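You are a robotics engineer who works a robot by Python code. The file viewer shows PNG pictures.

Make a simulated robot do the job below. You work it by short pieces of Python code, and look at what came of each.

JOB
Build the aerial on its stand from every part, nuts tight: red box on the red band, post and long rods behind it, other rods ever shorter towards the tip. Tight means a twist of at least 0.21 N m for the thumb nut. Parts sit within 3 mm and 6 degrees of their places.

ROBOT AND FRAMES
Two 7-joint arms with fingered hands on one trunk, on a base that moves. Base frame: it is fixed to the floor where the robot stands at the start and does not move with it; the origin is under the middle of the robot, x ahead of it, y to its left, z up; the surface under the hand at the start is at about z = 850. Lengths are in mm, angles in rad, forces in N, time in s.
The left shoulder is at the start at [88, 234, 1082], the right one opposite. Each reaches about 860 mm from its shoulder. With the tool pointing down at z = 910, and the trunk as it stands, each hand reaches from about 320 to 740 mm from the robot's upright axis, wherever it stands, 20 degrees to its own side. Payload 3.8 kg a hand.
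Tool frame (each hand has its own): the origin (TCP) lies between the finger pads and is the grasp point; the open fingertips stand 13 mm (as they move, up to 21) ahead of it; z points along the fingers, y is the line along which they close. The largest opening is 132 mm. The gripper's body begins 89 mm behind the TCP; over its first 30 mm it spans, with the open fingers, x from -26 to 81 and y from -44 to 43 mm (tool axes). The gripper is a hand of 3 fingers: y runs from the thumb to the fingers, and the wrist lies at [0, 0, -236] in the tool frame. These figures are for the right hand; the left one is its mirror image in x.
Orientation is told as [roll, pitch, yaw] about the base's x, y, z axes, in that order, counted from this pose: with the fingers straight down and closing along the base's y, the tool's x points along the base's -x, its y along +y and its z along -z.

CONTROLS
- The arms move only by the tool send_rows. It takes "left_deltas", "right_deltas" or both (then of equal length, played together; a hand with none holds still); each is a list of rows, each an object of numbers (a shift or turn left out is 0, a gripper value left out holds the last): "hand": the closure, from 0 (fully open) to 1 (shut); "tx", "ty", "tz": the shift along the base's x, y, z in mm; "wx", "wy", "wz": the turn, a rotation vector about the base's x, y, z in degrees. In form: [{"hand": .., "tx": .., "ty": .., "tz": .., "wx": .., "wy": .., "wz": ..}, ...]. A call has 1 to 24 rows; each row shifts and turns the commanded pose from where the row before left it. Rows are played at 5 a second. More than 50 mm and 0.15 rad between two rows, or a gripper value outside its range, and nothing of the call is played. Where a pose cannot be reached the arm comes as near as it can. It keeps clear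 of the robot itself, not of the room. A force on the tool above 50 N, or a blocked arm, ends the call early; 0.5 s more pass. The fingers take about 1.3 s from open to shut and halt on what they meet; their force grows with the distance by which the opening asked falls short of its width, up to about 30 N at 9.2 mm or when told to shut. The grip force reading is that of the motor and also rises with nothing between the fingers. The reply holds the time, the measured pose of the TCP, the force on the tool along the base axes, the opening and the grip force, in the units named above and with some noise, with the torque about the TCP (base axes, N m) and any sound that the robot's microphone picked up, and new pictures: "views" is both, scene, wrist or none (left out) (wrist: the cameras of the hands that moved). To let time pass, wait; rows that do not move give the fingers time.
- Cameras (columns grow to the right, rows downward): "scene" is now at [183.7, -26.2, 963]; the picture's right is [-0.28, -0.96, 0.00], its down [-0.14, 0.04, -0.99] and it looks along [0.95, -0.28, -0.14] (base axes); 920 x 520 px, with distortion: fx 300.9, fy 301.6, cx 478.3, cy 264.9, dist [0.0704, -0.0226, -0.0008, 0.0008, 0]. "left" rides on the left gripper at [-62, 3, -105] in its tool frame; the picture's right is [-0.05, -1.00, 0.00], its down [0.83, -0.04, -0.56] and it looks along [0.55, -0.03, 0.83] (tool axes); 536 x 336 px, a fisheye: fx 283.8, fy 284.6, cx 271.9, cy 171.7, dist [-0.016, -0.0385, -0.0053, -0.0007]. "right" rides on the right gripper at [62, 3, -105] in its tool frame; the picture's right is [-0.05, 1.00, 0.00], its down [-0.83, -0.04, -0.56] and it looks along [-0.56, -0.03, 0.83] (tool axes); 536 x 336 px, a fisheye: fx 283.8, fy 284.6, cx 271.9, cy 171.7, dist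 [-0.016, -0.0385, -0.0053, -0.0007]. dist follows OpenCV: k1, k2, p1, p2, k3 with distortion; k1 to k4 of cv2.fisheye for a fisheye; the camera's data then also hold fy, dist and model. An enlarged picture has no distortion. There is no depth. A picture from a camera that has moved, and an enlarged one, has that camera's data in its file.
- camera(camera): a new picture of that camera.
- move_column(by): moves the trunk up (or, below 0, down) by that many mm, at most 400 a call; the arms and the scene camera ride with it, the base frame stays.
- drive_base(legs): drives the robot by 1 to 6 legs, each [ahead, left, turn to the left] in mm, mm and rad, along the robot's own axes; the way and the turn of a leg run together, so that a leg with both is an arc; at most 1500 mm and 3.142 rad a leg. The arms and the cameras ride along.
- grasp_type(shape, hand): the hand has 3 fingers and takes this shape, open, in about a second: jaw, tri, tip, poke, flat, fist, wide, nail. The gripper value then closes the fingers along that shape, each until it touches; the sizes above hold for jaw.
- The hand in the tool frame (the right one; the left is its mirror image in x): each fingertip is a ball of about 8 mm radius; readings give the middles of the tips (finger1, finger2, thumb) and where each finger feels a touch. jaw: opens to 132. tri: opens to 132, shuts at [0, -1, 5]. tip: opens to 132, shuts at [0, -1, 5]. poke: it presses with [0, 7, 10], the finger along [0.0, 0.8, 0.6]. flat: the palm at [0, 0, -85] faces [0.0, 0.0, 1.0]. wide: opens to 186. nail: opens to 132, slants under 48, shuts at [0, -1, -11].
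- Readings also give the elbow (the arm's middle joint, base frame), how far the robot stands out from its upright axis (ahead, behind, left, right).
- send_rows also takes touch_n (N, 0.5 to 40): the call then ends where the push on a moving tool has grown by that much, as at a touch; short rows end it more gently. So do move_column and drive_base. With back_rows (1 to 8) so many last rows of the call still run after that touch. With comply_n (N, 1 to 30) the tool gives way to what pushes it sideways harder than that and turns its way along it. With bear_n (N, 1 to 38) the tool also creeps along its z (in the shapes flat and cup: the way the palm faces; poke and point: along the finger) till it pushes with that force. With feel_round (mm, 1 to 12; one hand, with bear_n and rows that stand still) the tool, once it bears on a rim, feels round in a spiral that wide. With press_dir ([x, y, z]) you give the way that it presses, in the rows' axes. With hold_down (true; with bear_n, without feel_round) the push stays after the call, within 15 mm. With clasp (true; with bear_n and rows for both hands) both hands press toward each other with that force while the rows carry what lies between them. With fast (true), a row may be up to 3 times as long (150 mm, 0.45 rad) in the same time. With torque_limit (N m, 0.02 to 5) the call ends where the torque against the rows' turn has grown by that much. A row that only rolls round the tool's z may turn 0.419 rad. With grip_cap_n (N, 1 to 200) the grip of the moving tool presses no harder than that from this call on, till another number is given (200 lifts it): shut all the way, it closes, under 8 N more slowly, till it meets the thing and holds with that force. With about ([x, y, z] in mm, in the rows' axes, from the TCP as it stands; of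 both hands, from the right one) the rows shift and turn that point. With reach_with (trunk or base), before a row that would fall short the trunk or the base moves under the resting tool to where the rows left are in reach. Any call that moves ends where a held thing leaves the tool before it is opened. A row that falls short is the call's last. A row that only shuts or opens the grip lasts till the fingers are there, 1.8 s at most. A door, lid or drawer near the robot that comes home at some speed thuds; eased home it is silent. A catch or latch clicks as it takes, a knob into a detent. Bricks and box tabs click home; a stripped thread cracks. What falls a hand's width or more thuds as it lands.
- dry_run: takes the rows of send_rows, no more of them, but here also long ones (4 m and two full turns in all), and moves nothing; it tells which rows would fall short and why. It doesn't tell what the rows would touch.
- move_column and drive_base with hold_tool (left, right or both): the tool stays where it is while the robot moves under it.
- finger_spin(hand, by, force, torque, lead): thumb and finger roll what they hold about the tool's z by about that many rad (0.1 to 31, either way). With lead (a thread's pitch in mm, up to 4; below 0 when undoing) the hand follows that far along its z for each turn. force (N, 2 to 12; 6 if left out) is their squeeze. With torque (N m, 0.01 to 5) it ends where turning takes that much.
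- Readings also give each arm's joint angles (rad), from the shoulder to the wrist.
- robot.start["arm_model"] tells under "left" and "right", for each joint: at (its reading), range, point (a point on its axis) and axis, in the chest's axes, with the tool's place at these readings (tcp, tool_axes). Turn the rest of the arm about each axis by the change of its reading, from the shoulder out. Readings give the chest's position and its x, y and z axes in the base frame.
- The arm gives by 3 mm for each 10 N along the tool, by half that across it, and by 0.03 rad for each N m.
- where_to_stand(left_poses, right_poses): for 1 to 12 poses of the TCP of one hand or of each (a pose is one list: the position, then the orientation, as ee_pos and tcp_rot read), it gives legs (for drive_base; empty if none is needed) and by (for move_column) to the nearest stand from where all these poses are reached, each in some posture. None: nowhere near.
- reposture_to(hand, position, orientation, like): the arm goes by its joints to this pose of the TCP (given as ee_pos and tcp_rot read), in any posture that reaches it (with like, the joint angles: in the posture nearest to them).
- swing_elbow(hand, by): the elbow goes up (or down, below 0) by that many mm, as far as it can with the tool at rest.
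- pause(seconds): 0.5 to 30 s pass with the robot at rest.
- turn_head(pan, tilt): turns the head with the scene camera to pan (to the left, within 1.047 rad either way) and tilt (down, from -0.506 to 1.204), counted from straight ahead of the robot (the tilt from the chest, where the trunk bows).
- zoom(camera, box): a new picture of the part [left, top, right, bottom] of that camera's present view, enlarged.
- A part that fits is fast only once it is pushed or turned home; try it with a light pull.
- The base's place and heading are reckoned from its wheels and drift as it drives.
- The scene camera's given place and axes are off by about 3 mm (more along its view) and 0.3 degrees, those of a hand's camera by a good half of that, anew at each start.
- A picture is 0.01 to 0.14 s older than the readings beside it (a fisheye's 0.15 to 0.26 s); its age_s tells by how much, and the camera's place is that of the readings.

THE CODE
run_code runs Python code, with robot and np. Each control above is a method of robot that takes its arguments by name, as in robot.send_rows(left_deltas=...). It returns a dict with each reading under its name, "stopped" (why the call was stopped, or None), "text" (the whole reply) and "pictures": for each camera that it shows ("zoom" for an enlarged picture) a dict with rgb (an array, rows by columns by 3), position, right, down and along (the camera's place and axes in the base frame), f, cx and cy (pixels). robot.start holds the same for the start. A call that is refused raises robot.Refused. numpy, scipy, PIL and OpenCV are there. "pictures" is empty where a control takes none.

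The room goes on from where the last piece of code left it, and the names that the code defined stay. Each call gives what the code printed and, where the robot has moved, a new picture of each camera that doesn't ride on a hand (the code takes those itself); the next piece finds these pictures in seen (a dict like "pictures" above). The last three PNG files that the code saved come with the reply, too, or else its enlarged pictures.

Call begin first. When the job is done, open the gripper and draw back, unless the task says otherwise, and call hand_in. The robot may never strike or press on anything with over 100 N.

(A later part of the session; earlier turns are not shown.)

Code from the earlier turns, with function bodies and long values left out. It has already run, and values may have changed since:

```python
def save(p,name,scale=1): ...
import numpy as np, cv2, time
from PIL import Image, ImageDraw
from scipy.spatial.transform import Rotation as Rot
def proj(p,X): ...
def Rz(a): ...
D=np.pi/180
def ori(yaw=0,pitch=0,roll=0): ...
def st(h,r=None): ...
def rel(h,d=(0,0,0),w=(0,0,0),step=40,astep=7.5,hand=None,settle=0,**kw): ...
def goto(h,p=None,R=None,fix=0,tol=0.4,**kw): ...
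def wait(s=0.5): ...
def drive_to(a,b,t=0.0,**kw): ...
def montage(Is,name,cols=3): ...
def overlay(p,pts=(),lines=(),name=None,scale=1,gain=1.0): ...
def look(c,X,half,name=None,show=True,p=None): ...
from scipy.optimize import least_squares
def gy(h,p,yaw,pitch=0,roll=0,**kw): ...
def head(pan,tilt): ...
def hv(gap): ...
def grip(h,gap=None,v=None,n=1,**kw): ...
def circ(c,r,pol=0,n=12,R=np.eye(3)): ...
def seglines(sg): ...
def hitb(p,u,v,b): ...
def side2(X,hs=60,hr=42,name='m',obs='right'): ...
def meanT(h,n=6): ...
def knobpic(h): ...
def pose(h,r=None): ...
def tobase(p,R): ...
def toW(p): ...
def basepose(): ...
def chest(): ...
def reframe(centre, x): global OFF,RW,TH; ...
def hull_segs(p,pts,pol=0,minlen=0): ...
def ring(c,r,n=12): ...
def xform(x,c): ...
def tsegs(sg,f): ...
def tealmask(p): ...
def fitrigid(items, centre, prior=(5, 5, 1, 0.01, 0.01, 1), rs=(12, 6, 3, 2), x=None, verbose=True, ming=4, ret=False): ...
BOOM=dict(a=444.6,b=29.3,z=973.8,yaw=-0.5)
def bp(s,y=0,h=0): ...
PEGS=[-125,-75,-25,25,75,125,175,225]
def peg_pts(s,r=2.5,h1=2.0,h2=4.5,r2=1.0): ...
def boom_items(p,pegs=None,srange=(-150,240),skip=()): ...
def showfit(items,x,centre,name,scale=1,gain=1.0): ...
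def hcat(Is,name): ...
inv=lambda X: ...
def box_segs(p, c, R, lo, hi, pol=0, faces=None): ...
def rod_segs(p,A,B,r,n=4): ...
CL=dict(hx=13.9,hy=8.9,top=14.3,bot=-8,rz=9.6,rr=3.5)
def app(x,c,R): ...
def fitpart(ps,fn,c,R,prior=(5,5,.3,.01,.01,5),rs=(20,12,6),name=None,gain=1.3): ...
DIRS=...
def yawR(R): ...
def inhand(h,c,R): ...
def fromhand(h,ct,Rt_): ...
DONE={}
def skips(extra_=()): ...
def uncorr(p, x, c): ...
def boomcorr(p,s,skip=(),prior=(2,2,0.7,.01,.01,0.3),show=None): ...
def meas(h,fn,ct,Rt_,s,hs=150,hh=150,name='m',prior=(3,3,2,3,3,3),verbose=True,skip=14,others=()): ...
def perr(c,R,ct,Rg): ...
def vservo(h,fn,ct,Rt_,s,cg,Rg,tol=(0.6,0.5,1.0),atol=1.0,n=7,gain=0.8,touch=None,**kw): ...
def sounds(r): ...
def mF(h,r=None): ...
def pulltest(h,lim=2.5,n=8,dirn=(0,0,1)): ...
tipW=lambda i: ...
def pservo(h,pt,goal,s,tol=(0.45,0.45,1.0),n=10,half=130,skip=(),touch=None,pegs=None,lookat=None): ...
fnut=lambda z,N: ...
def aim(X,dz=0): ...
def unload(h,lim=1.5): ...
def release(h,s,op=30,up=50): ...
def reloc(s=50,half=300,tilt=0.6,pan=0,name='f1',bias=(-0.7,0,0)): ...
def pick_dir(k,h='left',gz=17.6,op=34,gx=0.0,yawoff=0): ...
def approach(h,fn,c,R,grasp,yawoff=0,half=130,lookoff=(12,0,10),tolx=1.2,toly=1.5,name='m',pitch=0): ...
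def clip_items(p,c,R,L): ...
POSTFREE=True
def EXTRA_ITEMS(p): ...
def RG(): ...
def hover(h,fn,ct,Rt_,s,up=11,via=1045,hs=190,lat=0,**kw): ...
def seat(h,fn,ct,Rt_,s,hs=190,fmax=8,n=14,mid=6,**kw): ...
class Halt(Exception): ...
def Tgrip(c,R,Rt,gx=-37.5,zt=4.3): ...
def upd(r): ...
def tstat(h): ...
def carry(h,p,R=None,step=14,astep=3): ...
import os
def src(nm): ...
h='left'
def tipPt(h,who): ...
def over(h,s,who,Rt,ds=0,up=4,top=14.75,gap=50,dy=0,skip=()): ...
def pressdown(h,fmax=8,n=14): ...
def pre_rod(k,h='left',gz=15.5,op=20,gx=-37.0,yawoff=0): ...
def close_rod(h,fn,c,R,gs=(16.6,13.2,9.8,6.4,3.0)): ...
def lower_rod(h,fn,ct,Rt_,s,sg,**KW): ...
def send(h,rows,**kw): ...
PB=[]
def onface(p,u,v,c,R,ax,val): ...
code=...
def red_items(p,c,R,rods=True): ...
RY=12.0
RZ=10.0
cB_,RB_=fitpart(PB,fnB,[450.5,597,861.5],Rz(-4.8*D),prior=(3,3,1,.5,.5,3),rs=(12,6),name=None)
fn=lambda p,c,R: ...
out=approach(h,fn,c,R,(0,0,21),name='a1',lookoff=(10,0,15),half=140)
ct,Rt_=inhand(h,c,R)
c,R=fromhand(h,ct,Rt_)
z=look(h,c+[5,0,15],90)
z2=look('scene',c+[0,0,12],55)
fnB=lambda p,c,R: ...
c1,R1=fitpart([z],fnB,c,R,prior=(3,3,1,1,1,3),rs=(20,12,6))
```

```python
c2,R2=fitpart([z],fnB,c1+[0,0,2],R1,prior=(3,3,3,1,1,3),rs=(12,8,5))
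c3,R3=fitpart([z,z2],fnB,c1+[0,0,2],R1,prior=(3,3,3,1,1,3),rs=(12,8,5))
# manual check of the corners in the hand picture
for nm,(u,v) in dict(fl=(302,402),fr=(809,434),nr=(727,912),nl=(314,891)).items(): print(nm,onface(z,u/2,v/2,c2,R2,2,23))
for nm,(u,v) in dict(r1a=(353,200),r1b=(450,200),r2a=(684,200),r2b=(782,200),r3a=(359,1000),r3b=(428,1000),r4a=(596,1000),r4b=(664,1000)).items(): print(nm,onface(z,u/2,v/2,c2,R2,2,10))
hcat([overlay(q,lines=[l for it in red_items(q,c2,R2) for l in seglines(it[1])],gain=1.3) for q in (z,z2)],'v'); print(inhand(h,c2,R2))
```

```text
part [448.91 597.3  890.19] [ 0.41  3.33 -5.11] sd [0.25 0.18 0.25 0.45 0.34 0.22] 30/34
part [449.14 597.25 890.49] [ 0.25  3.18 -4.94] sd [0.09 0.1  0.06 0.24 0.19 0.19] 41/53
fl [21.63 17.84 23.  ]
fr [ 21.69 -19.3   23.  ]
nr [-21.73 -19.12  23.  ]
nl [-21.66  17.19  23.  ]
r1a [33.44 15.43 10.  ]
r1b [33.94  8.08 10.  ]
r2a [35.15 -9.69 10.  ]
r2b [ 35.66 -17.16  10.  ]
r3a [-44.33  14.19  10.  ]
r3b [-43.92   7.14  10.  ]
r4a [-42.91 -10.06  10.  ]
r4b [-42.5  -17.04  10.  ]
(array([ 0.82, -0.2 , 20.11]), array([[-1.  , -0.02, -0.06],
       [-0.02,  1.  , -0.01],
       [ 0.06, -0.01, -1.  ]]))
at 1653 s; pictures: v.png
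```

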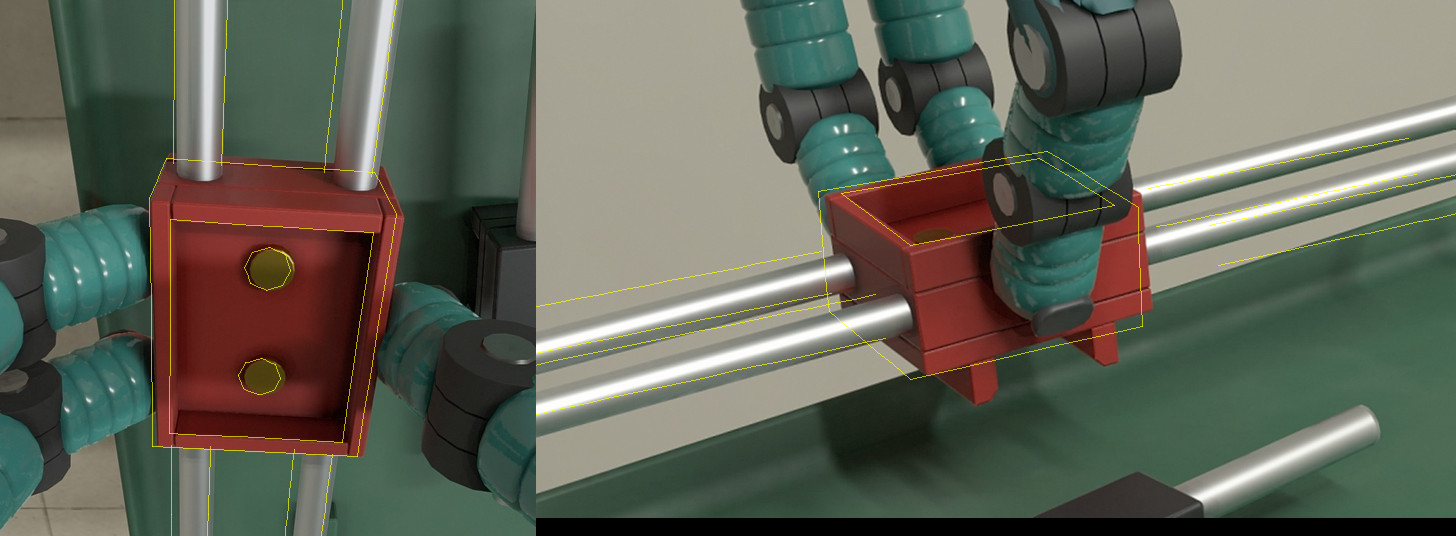

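```python
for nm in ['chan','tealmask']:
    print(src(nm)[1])
Image.fromarray((tealmask(z)>0).astype(np.uint8)*255).save('t.png')
pts=[((22,18,23),(302,402)),((22,-18,23),(809,434)),((-22,-18,23),(727,912)),((-22,18,23),(314,891)),((22,18,0),(337,307)),((22,-18,0),(769,334)),((10,0,17.4),(545,538)),((-10,0,17.4),(530,754))]
pts2=[((-22,-18,23),(906-536,255)),((-22,18,23),(826-536,197)),((-22,-18,0),(926-536,375)),((22,-18,0),(1153-536,308))]
def f(x):
    c,R=app(x,c1,R1); o=[proj(z,c+R@np.array(X,float))-(np.array(q)+.5)/2+.5 for X,q in pts]
    o+=[proj(z2,c+x[6:9]+R@np.array(X,float))-np.array(q) for X,q in pts2]
    return np.concatenate(o+[x[6:9]/1.0])
s_=least_squares(f,np.zeros(9)); c4,R4=app(s_.x,c1,R1); print(c4,Rot.from_matrix(R4).as_euler('xyz',degrees=True),s_.x[6:],s_.fun.round(1))
for nm,(u,v) in dict(r1a=(353,200),r1b=(450,200),r2a=(684,200),r2b=(782,200),r3a=(359,1000),r3b=(428,1000),r4a=(596,1000),r4b=(664,1000)).items(): print(nm,onface(z,u/2,v/2,c4,R4,2,10))
print(inhand(h,c4,R4))
```

```text
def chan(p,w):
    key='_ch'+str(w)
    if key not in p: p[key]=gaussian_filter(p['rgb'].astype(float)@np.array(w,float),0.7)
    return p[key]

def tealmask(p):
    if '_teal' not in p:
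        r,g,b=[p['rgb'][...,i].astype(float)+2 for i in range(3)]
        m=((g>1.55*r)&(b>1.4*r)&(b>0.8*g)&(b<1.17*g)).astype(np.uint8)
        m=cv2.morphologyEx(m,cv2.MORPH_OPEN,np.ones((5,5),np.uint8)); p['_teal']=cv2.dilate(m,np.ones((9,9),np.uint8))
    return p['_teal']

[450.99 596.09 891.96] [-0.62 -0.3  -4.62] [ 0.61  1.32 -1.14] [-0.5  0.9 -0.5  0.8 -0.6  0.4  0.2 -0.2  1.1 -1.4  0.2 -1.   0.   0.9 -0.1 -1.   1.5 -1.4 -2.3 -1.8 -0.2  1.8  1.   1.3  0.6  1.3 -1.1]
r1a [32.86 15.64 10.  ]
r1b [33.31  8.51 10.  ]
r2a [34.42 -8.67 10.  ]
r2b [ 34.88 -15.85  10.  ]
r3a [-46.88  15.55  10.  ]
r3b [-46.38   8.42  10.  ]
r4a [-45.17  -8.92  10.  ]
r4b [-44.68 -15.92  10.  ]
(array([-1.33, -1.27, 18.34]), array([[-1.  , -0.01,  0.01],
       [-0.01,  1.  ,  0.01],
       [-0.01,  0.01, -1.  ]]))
at 1653 s; pictures: t.png
```

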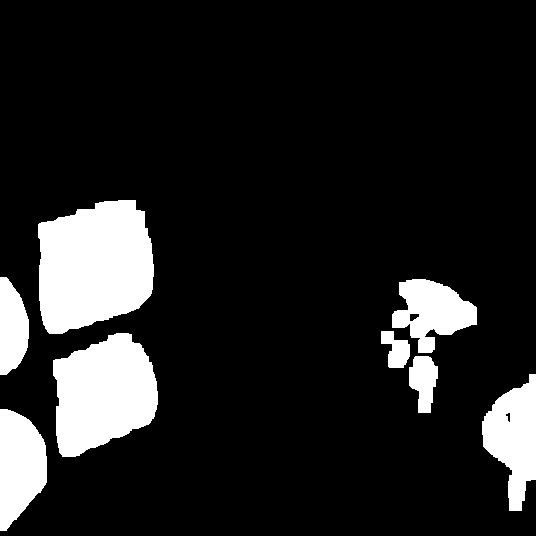

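```python
code=open('/workdir/lib35.py').read().replace("(a,b,cc,-1) for a,b,cc,_ in box_segs","(a,b,cc,1) for a,b,cc,_ in box_segs").replace("3.5,pol=-1","3.5,pol=1").replace("RZ],3.8)","RZ],3.5)")
open('/workdir/lib35.py','w').write(code); exec(code)
fn=lambda p,c,R:red_items(p,c,R,True)
c2,R2=fitpart([z],fn,c1,R1,prior=(3,3,3,1,1,3),rs=(14,8,5))
c3,R3=fitpart([z,z2],fn,c1,R1,prior=(3,3,3,1,1,3),rs=(14,8,5))
hcat([overlay(q,lines=[l for it in red_items(q,c2,R2) for l in seglines(it[1])],gain=1.3) for q in (z,z2)],'v'); print(inhand(h,c2,R2))
ct,Rt_=inhand(h,c4,R4)
grip(h,24.5,n=2); tstat(h)
```

```text
part [450.86 596.19 892.16] [-0.38  0.84 -4.56] sd [0.07 0.05 0.11 0.19 0.18 0.06] 92/108
part [450.59 596.09 891.53] [-0.48 -0.11 -4.59] sd [0.04 0.04 0.03 0.11 0.04 0.06] 144/184
(array([-1.19, -1.18, 18.14]), array([[-1.  , -0.01, -0.01],
       [-0.01,  1.  ,  0.  ],
       [ 0.01,  0.  , -1.  ]]))
1653.5 32.3 23.7 [[-11.1, 18.6, 5.4], [12.1, 17.4, 4.9], [0.6, -17.9, 3.8]]
at 1654 s; pictures: scene, v.png
```

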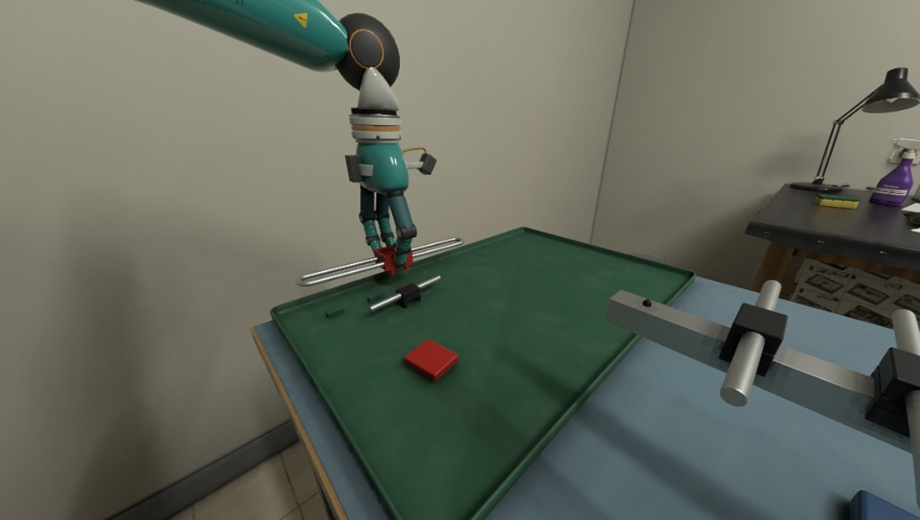

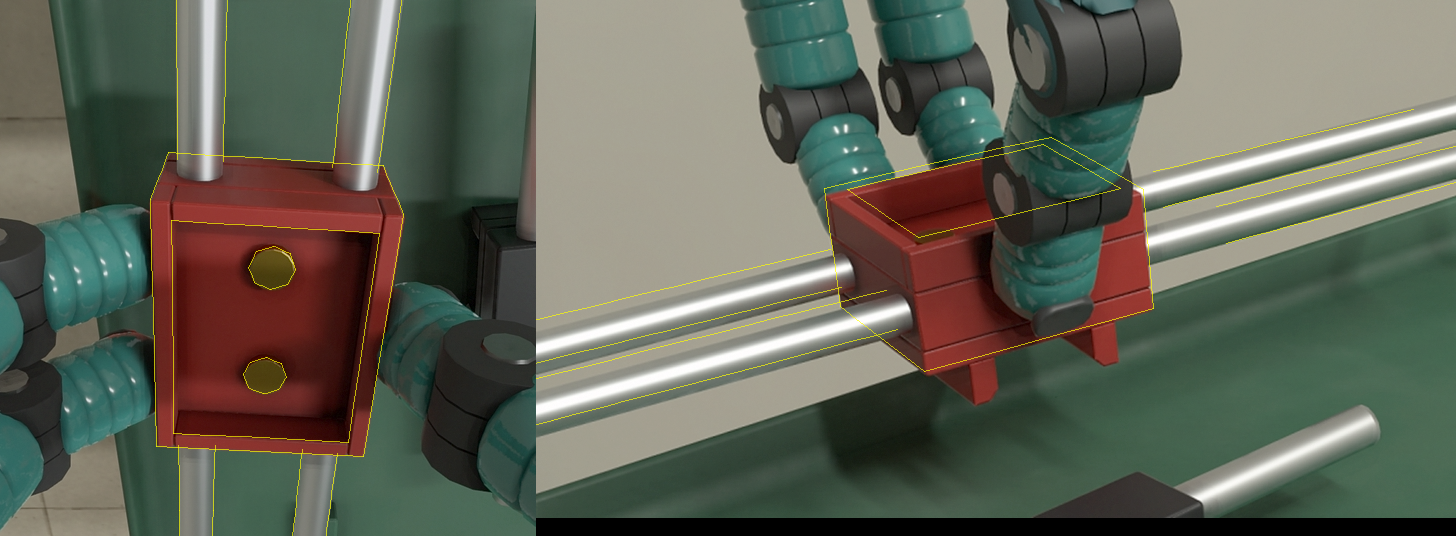

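```python
carry(h,[470,560,1060],step=20); carry(h,[480,330,1060],ori(0),step=25)
drive_to(60,-50,0); tstat(h); st(h)
x=reloc(s=-75,half=280,tilt=0.52,pan=0); print(x); reframe(bp(-75),[x[0]+0.7,x[1],0,0,0,x[5]])
```

```text
1655.6 32.3 24.0 [[-10.5, 17.9, 6.0], [12.4, 17.4, 5.1], [-0.3, -17.9, 3.4]]
1658.3 32.3 23.5 [[-11.0, 17.7, 4.9], [11.7, 18.1, 4.2], [0.7, -18.2, 3.9]]
base [ 58.86 -53.6    0.  ] None left_touch: [[-11.2, 17.5, 4.7], [12.1, 18.3, 4.7], [0.6, -18.4, 3.3]]
1661.0 32.3 23.6 [[-11.2, 17.5, 4.7], [12.1, 18.3, 4.7], [0.6, -18.4, 3.3]]
left p [ 455.48  134.49 1061.9 ] rpy [0.06 0.17 0.07] F [ 0.01 -0.32 -0.6 ] T [ 0.01 -0.02  0.  ] gap 32.3 gf 23.6 | None left_touch: [[-11.2, 17.5, 4.7], [12.1, 18.3, 4.7], [0.6, -18.4, 3.3]]
fit [-1.83 -1.81 -0.54  0.    0.   -0.1 ] sd [0.13 0.05 0.06 0.01 0.01 0.05] med 0.22 in 184/191
[-1.83 -1.81 -0.54  0.    0.   -0.1 ]
at 1663 s; pictures: scene, f1.png
```

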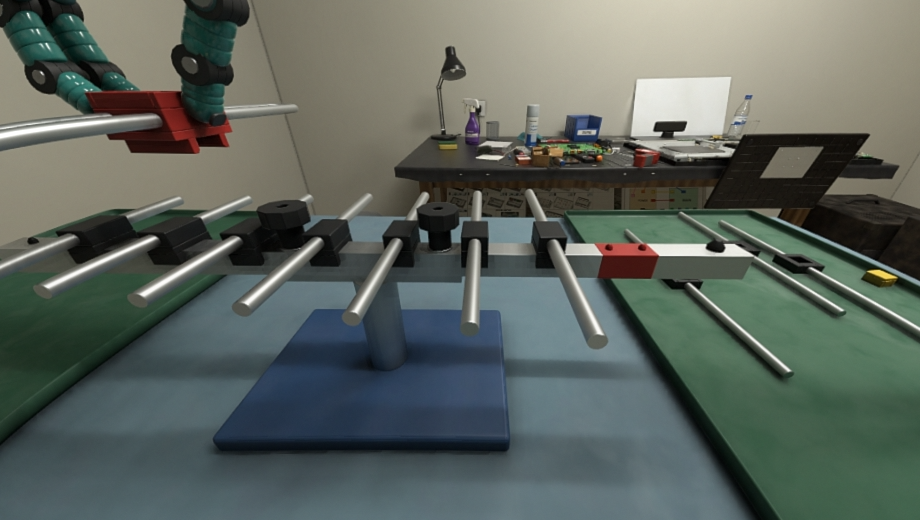

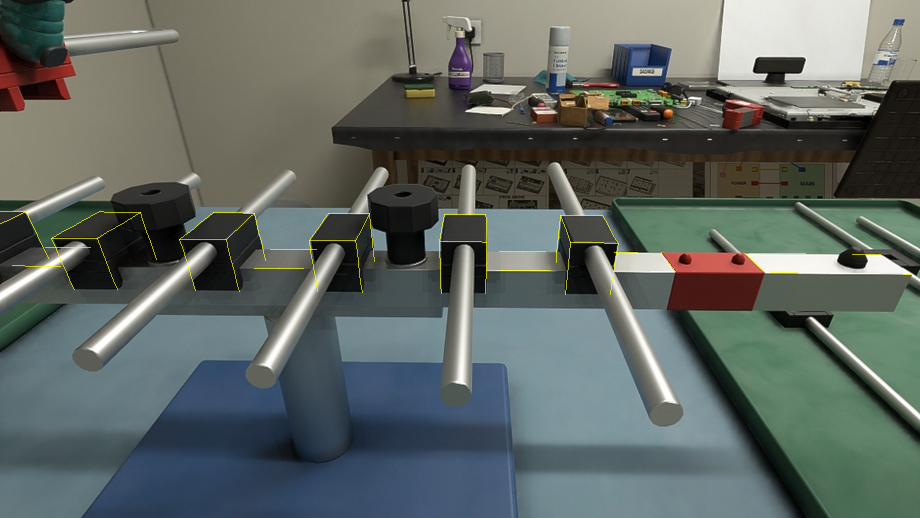

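```python
aim(bp(-178),0.1); wait(0.5)
p=look('scene',bp(-190),110); q,x,sd,ni,n=boomcorr(p,-178); print(x,sd,ni,n)
overlay(q,pts=[bp(-167,0,4.5),bp(-189,0,4.5),bp(-235.5,0,7),bp(-255,-9),bp(-255,9)],name='v'); PQ=q
s=-178; FLIP=0; Rg=RG(); Rt=Rg@Rt_.T; T=bp(s,0,22)-Rt@ct
carry(h,[T[0],T[1],1050],Rt,step=20); carry(h,T,Rt,step=8); wait(0.7)
KW=dict(prior=(3,3,2,1,1,3),skip=22)
c,R,ct,Rt_=vservo(h,fn,ct,Rt_,s,bp(s,0,16),Rg,hs=170,n=4,**KW); tstat(h); print(ct); st(h)
```

```text
[-1.15  0.08 -0.41  0.    0.   -0.06] [0.22 0.05 0.1  0.01 0.01 0.08] 69 71
1669.3 32.3 23.8 [[-10.7, 18.3, 4.5], [11.9, 18.4, 4.3], [0.2, -18.1, 4.0]]
1670.5 32.3 23.2 [[-11.0, 18.1, 4.3], [11.9, 17.8, 5.3], [0.2, -17.8, 4.2]]
part [ 442.18 -149.66  995.4 ] [0.24 0.84 0.06] sd [0.06 0.05 0.04 0.14 0.05 0.06] 197/222
   e [ 0.2   1.47 -5.2 ] w [-0.24 -0.84 -0.71] F [ 0.37 -1.04 -0.8 ]
part [ 442.37 -148.39  990.52] [ 0.12  0.36 -0.92] sd [0.07 0.06 0.05 0.16 0.07 0.07] 188/221
   e [ 0.01  0.2  -0.32] w [-0.13 -0.36  0.27] F [ 0.44 -0.05 -0.7 ]
1672.8 32.0 22.5 [[-10.5, 18.9, 4.9], [12.0, 17.9, 5.1], [0.3, -18.2, 4.7]]
[-0.76 -0.4  20.1 ]
left p [ 441.29 -146.79 1010.3 ] rpy [ 0.46  0.06 -0.81] F [ 0.44 -0.05 -0.7 ] T [-0.02  0.   -0.01] gap 32.0 gf 22.5 | None left_mean force: [-0.4, -0.05, -0.78] | left_touch: [[-10.5, 18.9, 4.9], [12.0, 17.9, 5.1], [0.3, -18.2, 4.7]] | right_mean force: [-0.17, 0.08, -0.1]
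at 1673 s; pictures: scene, v.png, m.png
```

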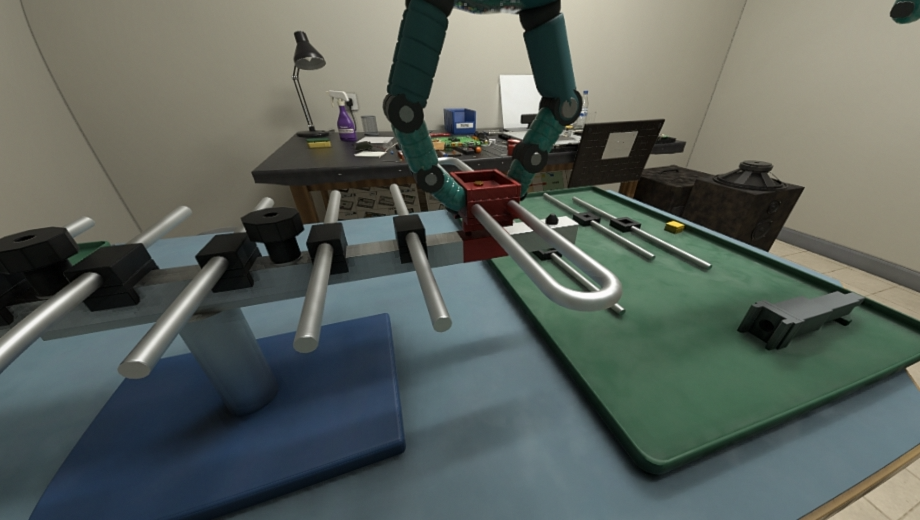

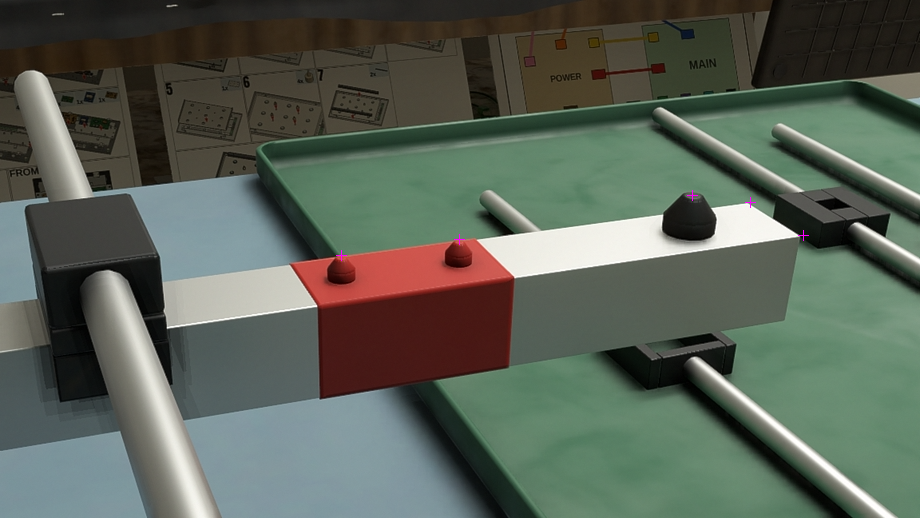

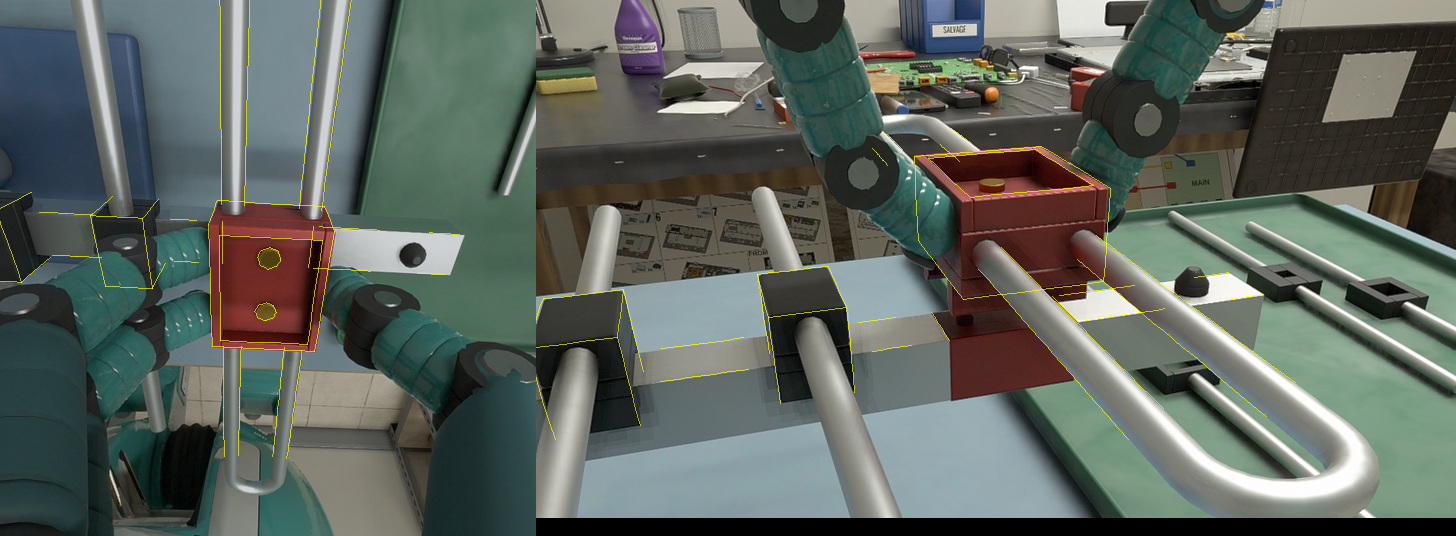

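```python
REDFREE=False
RBm=Rz(BOOM['yaw']*D)
for nm,uv,hh_ in (('big top',(691,195),7),('bigL',(663,228),0.5),('bigR',(716,228),0.5),('end near',(799,236),0),('end far',(750,204),0),('red1',(341,258),4.5),('red2',(459,241),4.5)):
    print(nm,onface(PQ,*uv,bp(0),RBm,2,hh_),onface(PQ,*uv,bp(0),RBm,0,0))
rel(h,(0,0,-5),step=2,settle=2,touch_n=2.5); wait(0.5)
c,R,ct,Rt_=vservo(h,fn,ct,Rt_,s,bp(s,0,11),Rg,hs=170,n=4,touch=2.5,**KW)
snap,c,R,ct,Rt_=seat(h,fn,ct,Rt_,s,hs=170,fmax=9,n=14,**KW); tstat(h); st(h)
```

```text
big top [   0.44 -235.53    7.  ] [  -0.   -235.24    7.2 ]
bigL [   1.61 -231.12    0.5 ] [   0.   -230.12    1.27]
bigR [  -1.56 -240.65    0.5 ] [   0.   -241.72   -0.26]
end near [  -8.86 -254.09    0.  ] [   0.   -261.03   -4.48]
end far [   8.13 -254.35    0.  ] [   0.   -248.51    3.76]
red1 [  -1.12 -166.62    4.5 ] [   0.   -166.96    3.98]
red2 [  -0.66 -188.6     4.5 ] [   0.   -188.87    4.2 ]
part [ 442.36 -148.04  985.94] [ 0.21  0.37 -0.92] sd [0.06 0.05 0.04 0.15 0.07 0.06] 209/231
   e [ 0.02 -0.15 -0.74] w [-0.22 -0.37  0.27] F [-0.37 -0.45 -0.7 ]
part [ 442.26 -148.3   981.49] [ 0.4   0.53 -0.98] sd [0.06 0.05 0.04 0.15 0.07 0.06] 214/246
   e [ 0.12  0.11 -1.29] w [-0.4  -0.53  0.33] F [-0.19  0.25 -1.3 ]
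7 F [-0.43 -0.1   2.56] []
8 F [-0.45 -1.6   2.22] []
9 F [-1.9  -0.25  5.13] ['heard: snap']
part [ 442.38 -147.82  974.69] [-1.49  0.39 -1.18] sd [0.07 0.06 0.05 0.21 0.09 0.08] 149/211
snap True off [0.   0.37 0.49] ct [-0.52 -1.44 19.16] [[-12.2, 18.0, 5.0], [11.8, 17.3, 5.2], [-0.3, -18.8, 3.9]]
1685.1 32.0 23.9 [[-12.2, 18.0, 5.0], [11.8, 17.3, 5.2], [-0.3, -18.8, 3.9]]
left p [ 442.2  -146.36  993.7 ] rpy [ 0.29  0.11 -0.81] F [-2.04 -0.83  4.  ] T [-0.01  0.03 -0.01] gap 32.0 gf 23.9 | None left_mean force: [-1.87, 0.4, 5.13] | left_touch: [[-12.2, 18.0, 5.0], [11.8, 17.3, 5.2], [-0.3, -18.8, 3.9]] | right_mean force: [0.2, 0.2, 0.0] | left joints allow a turn about the tool's z of: [2.967, -2.967] | heard: snap
at 1685 s; pictures: scene, m.png
```

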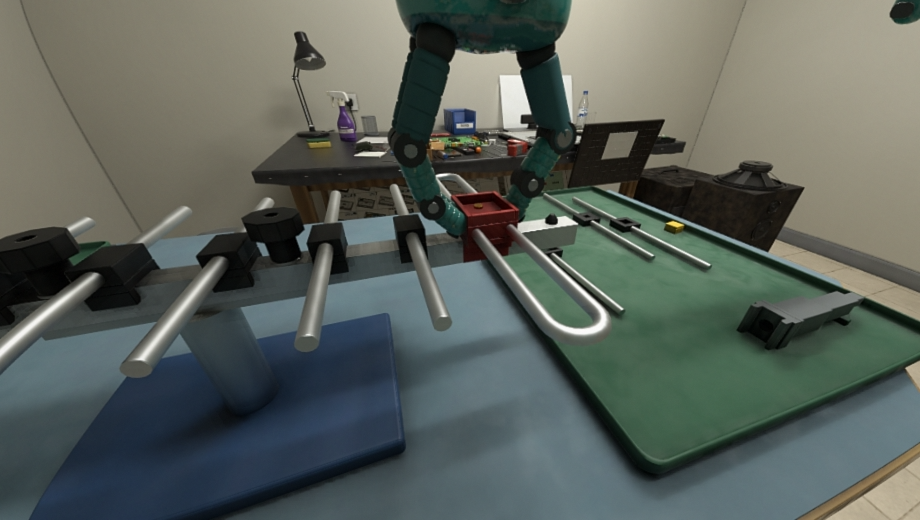

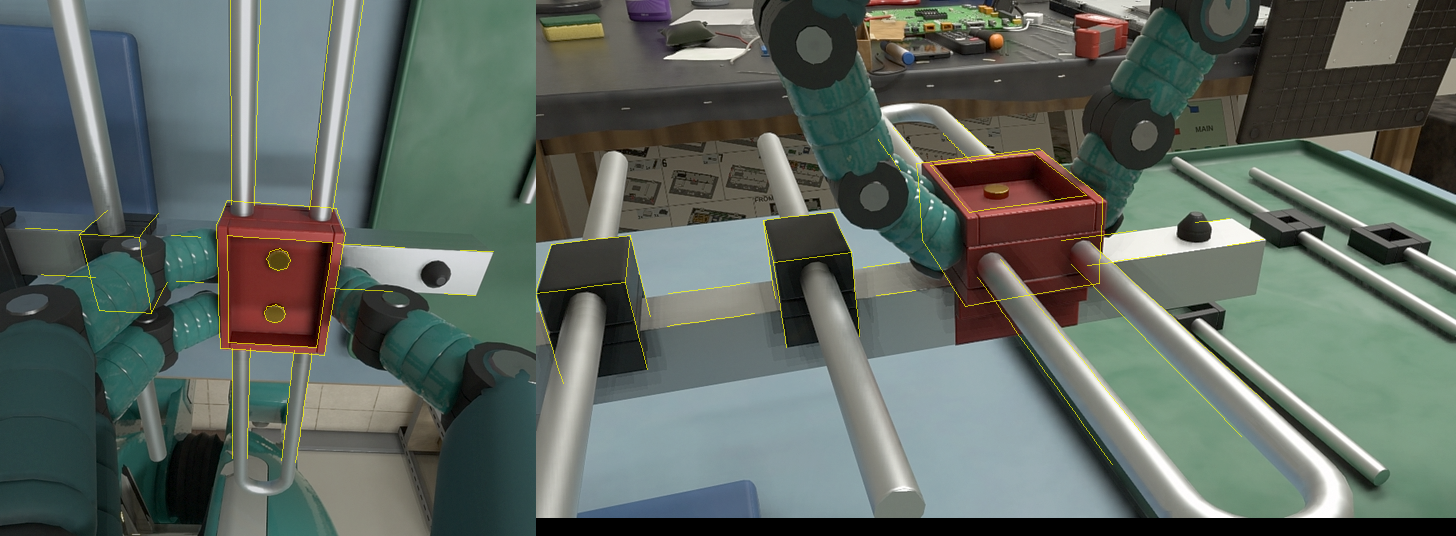

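```python
ok=pulltest(h,lim=2.3,n=10); print(ok)
if ok:
    grip(h,36,n=2); grip(h,41,n=2); st(h); r=rel(h,(0,0,25),step=5,touch_n=3); print(r.get('stopped')); rel(h,(0,0,40),step=15); wait(0.5)
    ps=[look(h,bp(s,0,10),130),look('scene',bp(s,0,10),150)]
    qs=[boomcorr(p,s,[(s-22,s+22)])[0] for p in ps]
    c,R=fitpart(qs,fn,bp(s),RG(),prior=(2,2,2,1,1,2),rs=(10,6)); print(c-bp(s))
    hcat([overlay(q,lines=[l for it in fn(q,c,R) for l in seglines(it[1])]) for q in qs],'v')
```

```text
pull [-0.88 -0.09  5.  ] []
  pull [-0.32  0.22  4.88] []
  pull [-1.47  2.18  3.17] []
  pull [-1.16  2.37  2.6 ] []
  pull [-0.03  2.4   0.5 ] []
  pull [0.05 2.92 0.66] []
  pull [ 0.28  0.66 -2.01] []
  pull [-0.12  0.43 -3.08] []
True
left p [ 441.06 -147.62  995.  ] rpy [ 0.4   0.11 -0.75] F [-0.1   0.28  0.6 ] T [-0.01  0.04  0.02] gap 41.7 gf 0.1 | None left_mean force: [0.49, 0.2, -0.25] | right_mean force: [-0.08, -0.22, -0.07] | left joints allow a turn about the tool's z of: [2.967, -2.967]
None
part [ 442.3  -148.37  974.27] [ 0.02  0.15 -0.94] sd [0.07 0.05 0.04 0.15 0.07 0.05] 243/257
[-0.08 -0.18  0.07]
at 1698 s; pictures: scene, v.png
```

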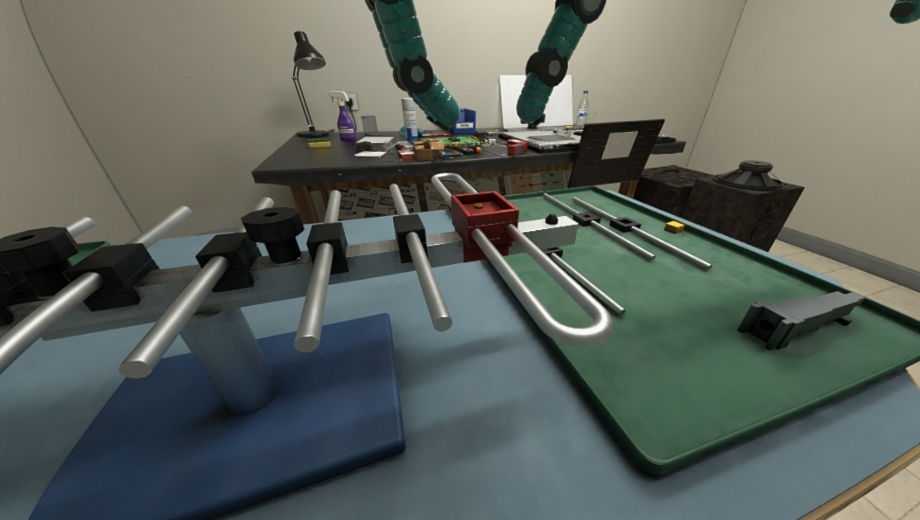

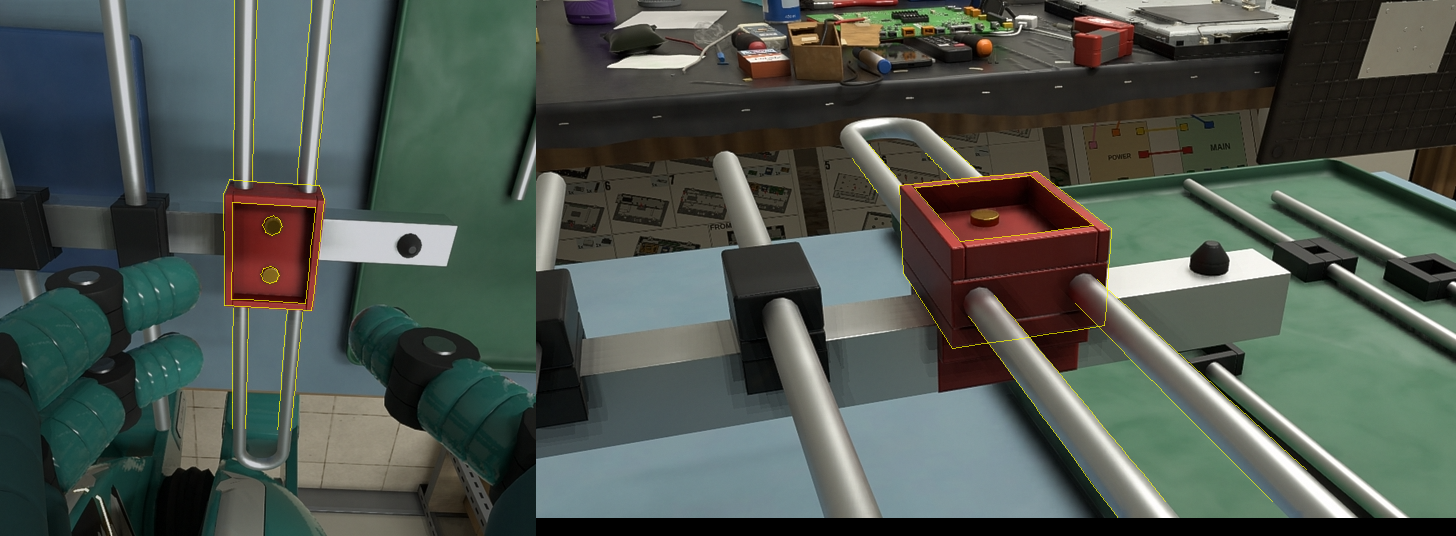

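```python
code='''
REDON=True; LIDON=False; USERED=True
def bigpeg_pts(s=-235.5): return ring(bp(s),5.0,12)+ring(bp(s,0,3),5.0,12)+ring(bp(s,0,7.1),2.0,8)
def EXTRA_ITEMS(p):
    out=[]; Rg=Rz(BOOM['yaw']*D); H,W=p['rgb'].shape[:2]
    vis=lambda X,m=20:(lambda q:-m<q[0]<W+m and -m<q[1]<H+m)(proj(p,X))
    for s in DONE:
        if s in PEGS and vis(bp(s,0,10)):
            out.append((p,box_segs(p,bp(s),Rg,(-CL['hx'],-CL['hy'],CL['bot']),(CL['hx'],CL['hy'],CL['top']),faces='nobottom'),5,(.3,.5,.2)))
    if REDON and USERED and vis(bp(-178,0,10)):
        top=REDTOP
        out.append((p,[(a,b,cc,1) for a,b,cc,k in box_segs(p,bp(-178),Rg,(-22,-18,0),(22,18,top),pol=1) if k and max(a[2],b[2])>BOOM['z']+1],8,(1.5,-1.5,0)))
    if POSTFREE and vis(bp(-230)):
        out.append((p,[(bp(s0,y),bp(s0+12,y),bp(s0+6,0),0) for y in(-9,9) for s0 in(-254,-222,-210)],3,(1,0,0)))
        if USEPEG: out.append((p,hull_segs(p,bigpeg_pts(),pol=-1),1,(.4,.35,.25)))
    return out
REDTOP=23; USEPEG=True
'''
open('/workdir/lib36.py','w').write(code); exec(code)
goto(h,[440,200,1065],ori(0)); head(0.9,0.55)
DIRS['a'].update(c=(437,542))
out=pick_dir('a'); st(h)
```

```text
part [436.97 541.28 861.2 ] [-0.   -0.    4.73] sd [0.11 0.04 0.05 0.01 0.01 0.08] 77/84
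part [437.08 541.89 861.21] [-0.   -0.    4.67] sd [0.11 0.05 0.03 0.01 0.01 0.07] 63/67
 err [-1.56  3.16  0.41] -0.08
part [437.81 542.23 861.21] [-0.    0.    4.73] sd [0.11 0.04 0.03 0.01 0.01 0.07] 68/70
 err [0.23 2.26 0.71] -0.02
part [437.54 541.25 861.21] [-0.    0.    4.78] sd [0.11 0.04 0.03 0.01 0.01 0.07] 66/71
 err [-0.46 -2.51 -1.29] 0.03
part [437.75 540.85 861.21] [-0.    0.    4.63] sd [0.11 0.04 0.03 0.01 0.01 0.07] 68/73
 err [ 1.18  0.15 -0.09] -0.12
left p [436.65 540.73 879.3 ] rpy [-0.23 -0.17  4.75] F [ 0.23 -0.66 -0.7 ] T [-0.07 -0.05  0.01] gap 14.7 gf 30.0 | None left_mean force: [0.19, 0.11, 0.35] | left_touch: [[-11.1, 10.0, 3.6], [11.3, 9.0, 6.0], [0.4, -9.1, 3.1]] | right_mean force: [0.19, 0.08, 0.02] | left joints allow a turn about the tool's z of: [1.396, -4.538]
part [435.45 540.26 892.57] [-0.24  0.01  6.8 ] sd [0.25 0.08 0.28 0.29 0.94 0.08] 48/63
[ 0.02  0.03 16.33]
left p [435.42 540.29 908.9 ] rpy [-0.23 -0.17  4.75] F [-0.4  -0.36  0.2 ] T [ 0.    0.02 -0.01] gap 14.6 gf 29.7 | None left_mean force: [-0.29, 0.76, -0.25] | left_touch: [[-12.2, 10.9, 3.8], [11.1, 8.2, 5.2], [0.0, -9.0, 3.5]] | right_mean force: [-0.13, 0.09, -0.08]
at 1719 s; pictures: scene, pick.png
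```

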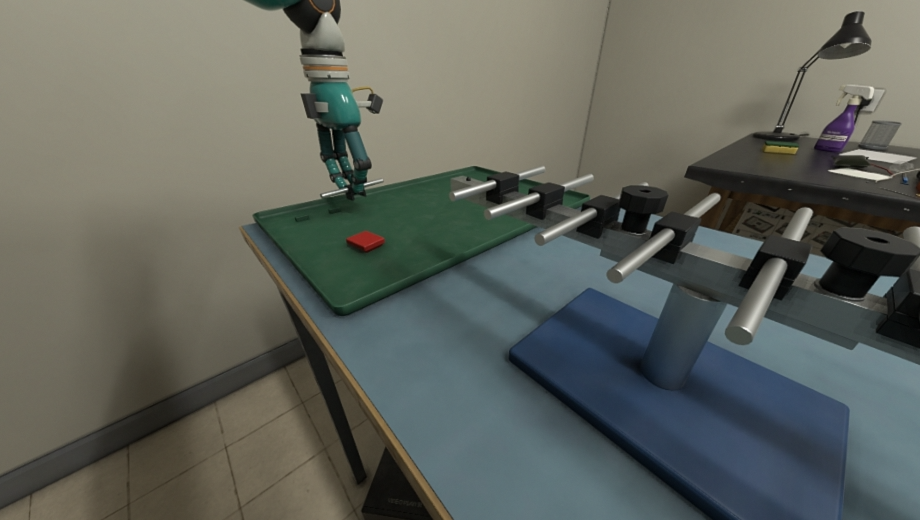

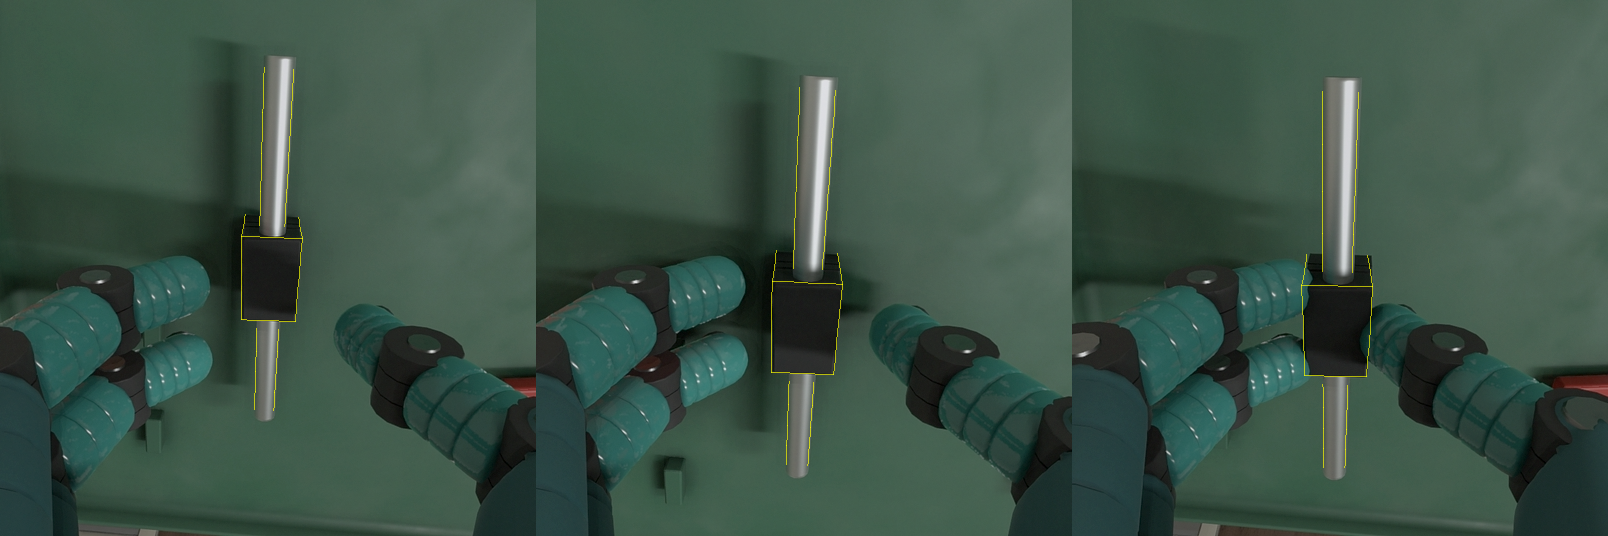

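```python
fn,ct,Rt_=out; s=225; FLIP=0; KW=dict(prior=(3,3,2,1,1,3))
c,R,ct,Rt_=hover(h,fn,ct,Rt_,s,up=11,hs=120,**KW); tstat(h); print(ct); st(h)
```

```text
part [448.47 251.27 988.86] [-1.44 -1.85 -0.74] sd [0.12 0.09 0.08 0.48 0.13 0.1 ] 82/92
   e [-1.51  3.51 -3.66] w [1.46 1.83 0.12] F [ 0.03 -0.09  0.3 ]
part [448.78 255.45 986.61] [-0.94 -0.5  -0.61] sd [0.11 0.09 0.08 0.45 0.12 0.12] 79/87
   e [-1.83 -0.66 -1.41] w [ 0.94  0.49 -0.03] F [-0.36  0.4  -0.7 ]
part [447.36 254.77 984.89] [-0.2   0.01 -0.43] sd [0.1  0.08 0.08 0.41 0.12 0.11] 80/85
   e [-0.4   0.01  0.31] w [ 0.2  -0.01 -0.22] F [ 0.42 -0.59 -0.2 ]
1729.1 14.5 30.1 [[-13.7, 9.1, 3.6], [11.3, 9.2, 5.0], [-0.2, -9.3, 2.6]]
[-1.62 -2.32 15.91]
left p [ 446.49  256.67 1000.5 ] rpy [ 2.01  1.43 -2.53] F [ 0.42 -0.59 -0.2 ] T [-0.02 -0.02 -0.01] gap 14.5 gf 30.1 | None left_mean force: [-0.05, 0.05, -0.08] | left_touch: [[-13.7, 9.1, 3.6], [11.3, 9.2, 5.0], [-0.2, -9.3, 2.6]] | right_mean force: [-0.09, 0.01, -0.34]
at 1729 s; pictures: scene, m.png
```

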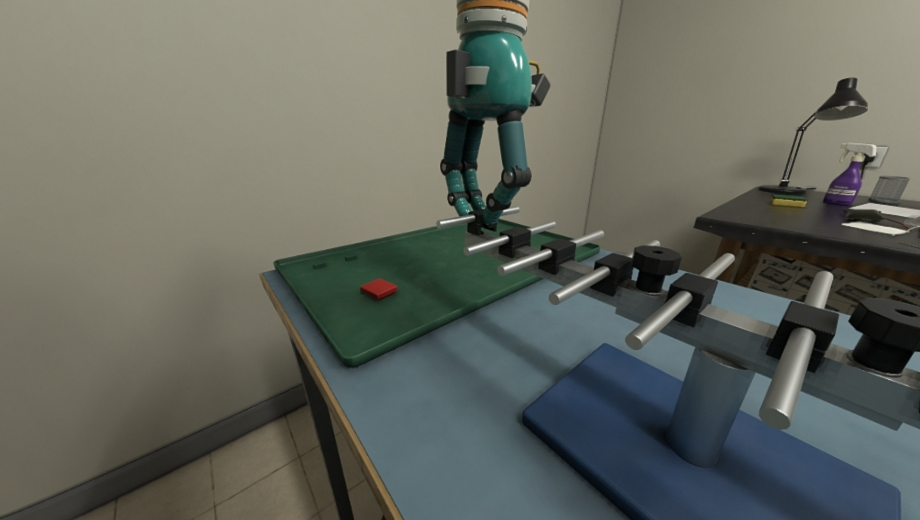

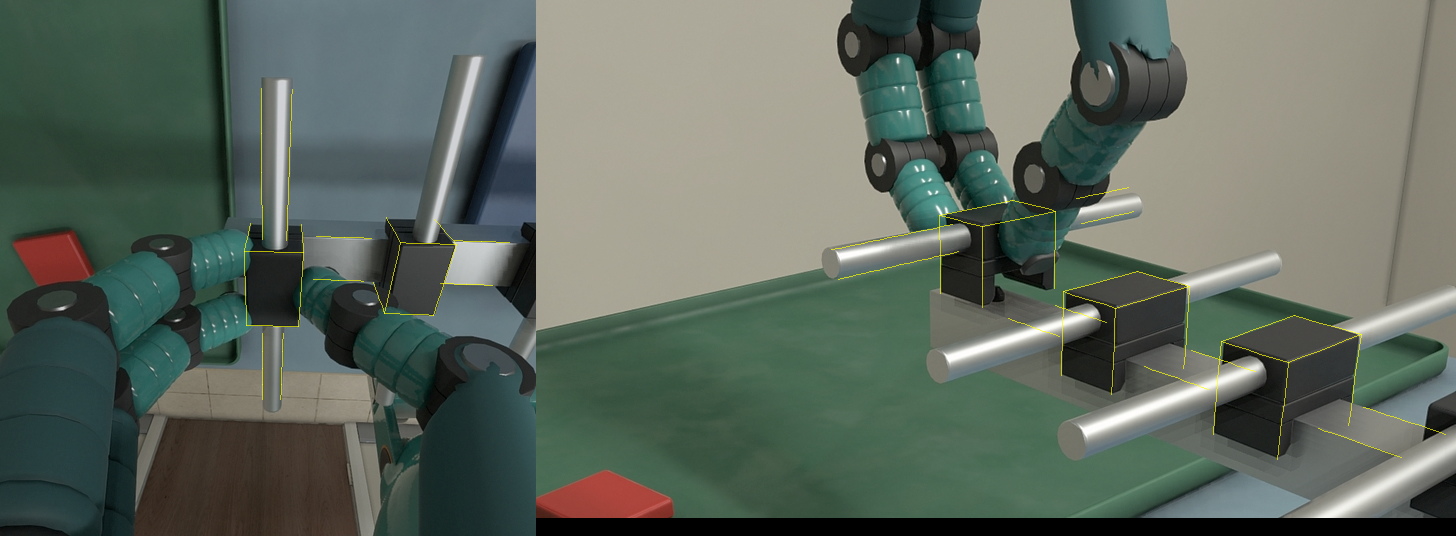

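```python
snap,c,R,ct,Rt_=seat(h,fn,ct,Rt_,s,hs=120,fmax=7,n=12,**KW); tstat(h); st(h)
if snap: release(h,s)
```

```text
part [447.75 254.9  979.17] [ 0.06  0.71 -0.56] sd [0.1  0.08 0.07 0.42 0.1  0.11] 86/97
   e [-0.8  -0.12  1.03] w [-0.07 -0.71 -0.09] F [-0.26  0.44 -0.7 ]
3 F [-0.21  1.45  1.14] []
5 F [-0.88  1.69  2.67] ['heard: snap']
part [446.82 254.96 974.  ] [-0.12 -0.07 -0.33] sd [0.12 0.08 0.12 0.45 0.19 0.1 ] 81/86
snap True off [-0.13  0.17 -0.2 ] ct [-0.62 -0.77 14.33] [[-11.5, 9.3, 3.9], [10.5, 8.4, 5.2], [0.7, -8.8, 3.2]]
1736.1 14.4 29.8 [[-11.5, 9.3, 3.9], [10.5, 8.4, 5.2], [0.7, -8.8, 3.2]]
left p [446.04 255.55 988.2 ] rpy [ 2.12  1.55 -2.64] F [-0.11  2.4   2.6 ] T [-0.   -0.02 -0.03] gap 14.4 gf 29.8 | None left_mean force: [-0.26, 1.89, 2.67] | left_touch: [[-11.5, 9.3, 3.9], [10.5, 8.4, 5.2], [0.7, -8.8, 3.2]] | right_mean force: [-0.27, 0.16, 0.07] | left joints allow a turn about the tool's z of: [2.269, -3.665] | heard: snap
  pull [-1.7   1.78  0.8 ] []
  pull [-1.55  1.87 -1.81] []
  pull [-1.46  2.07 -2.04] []
holds True
at 1742 s; pictures: scene, m.png
```

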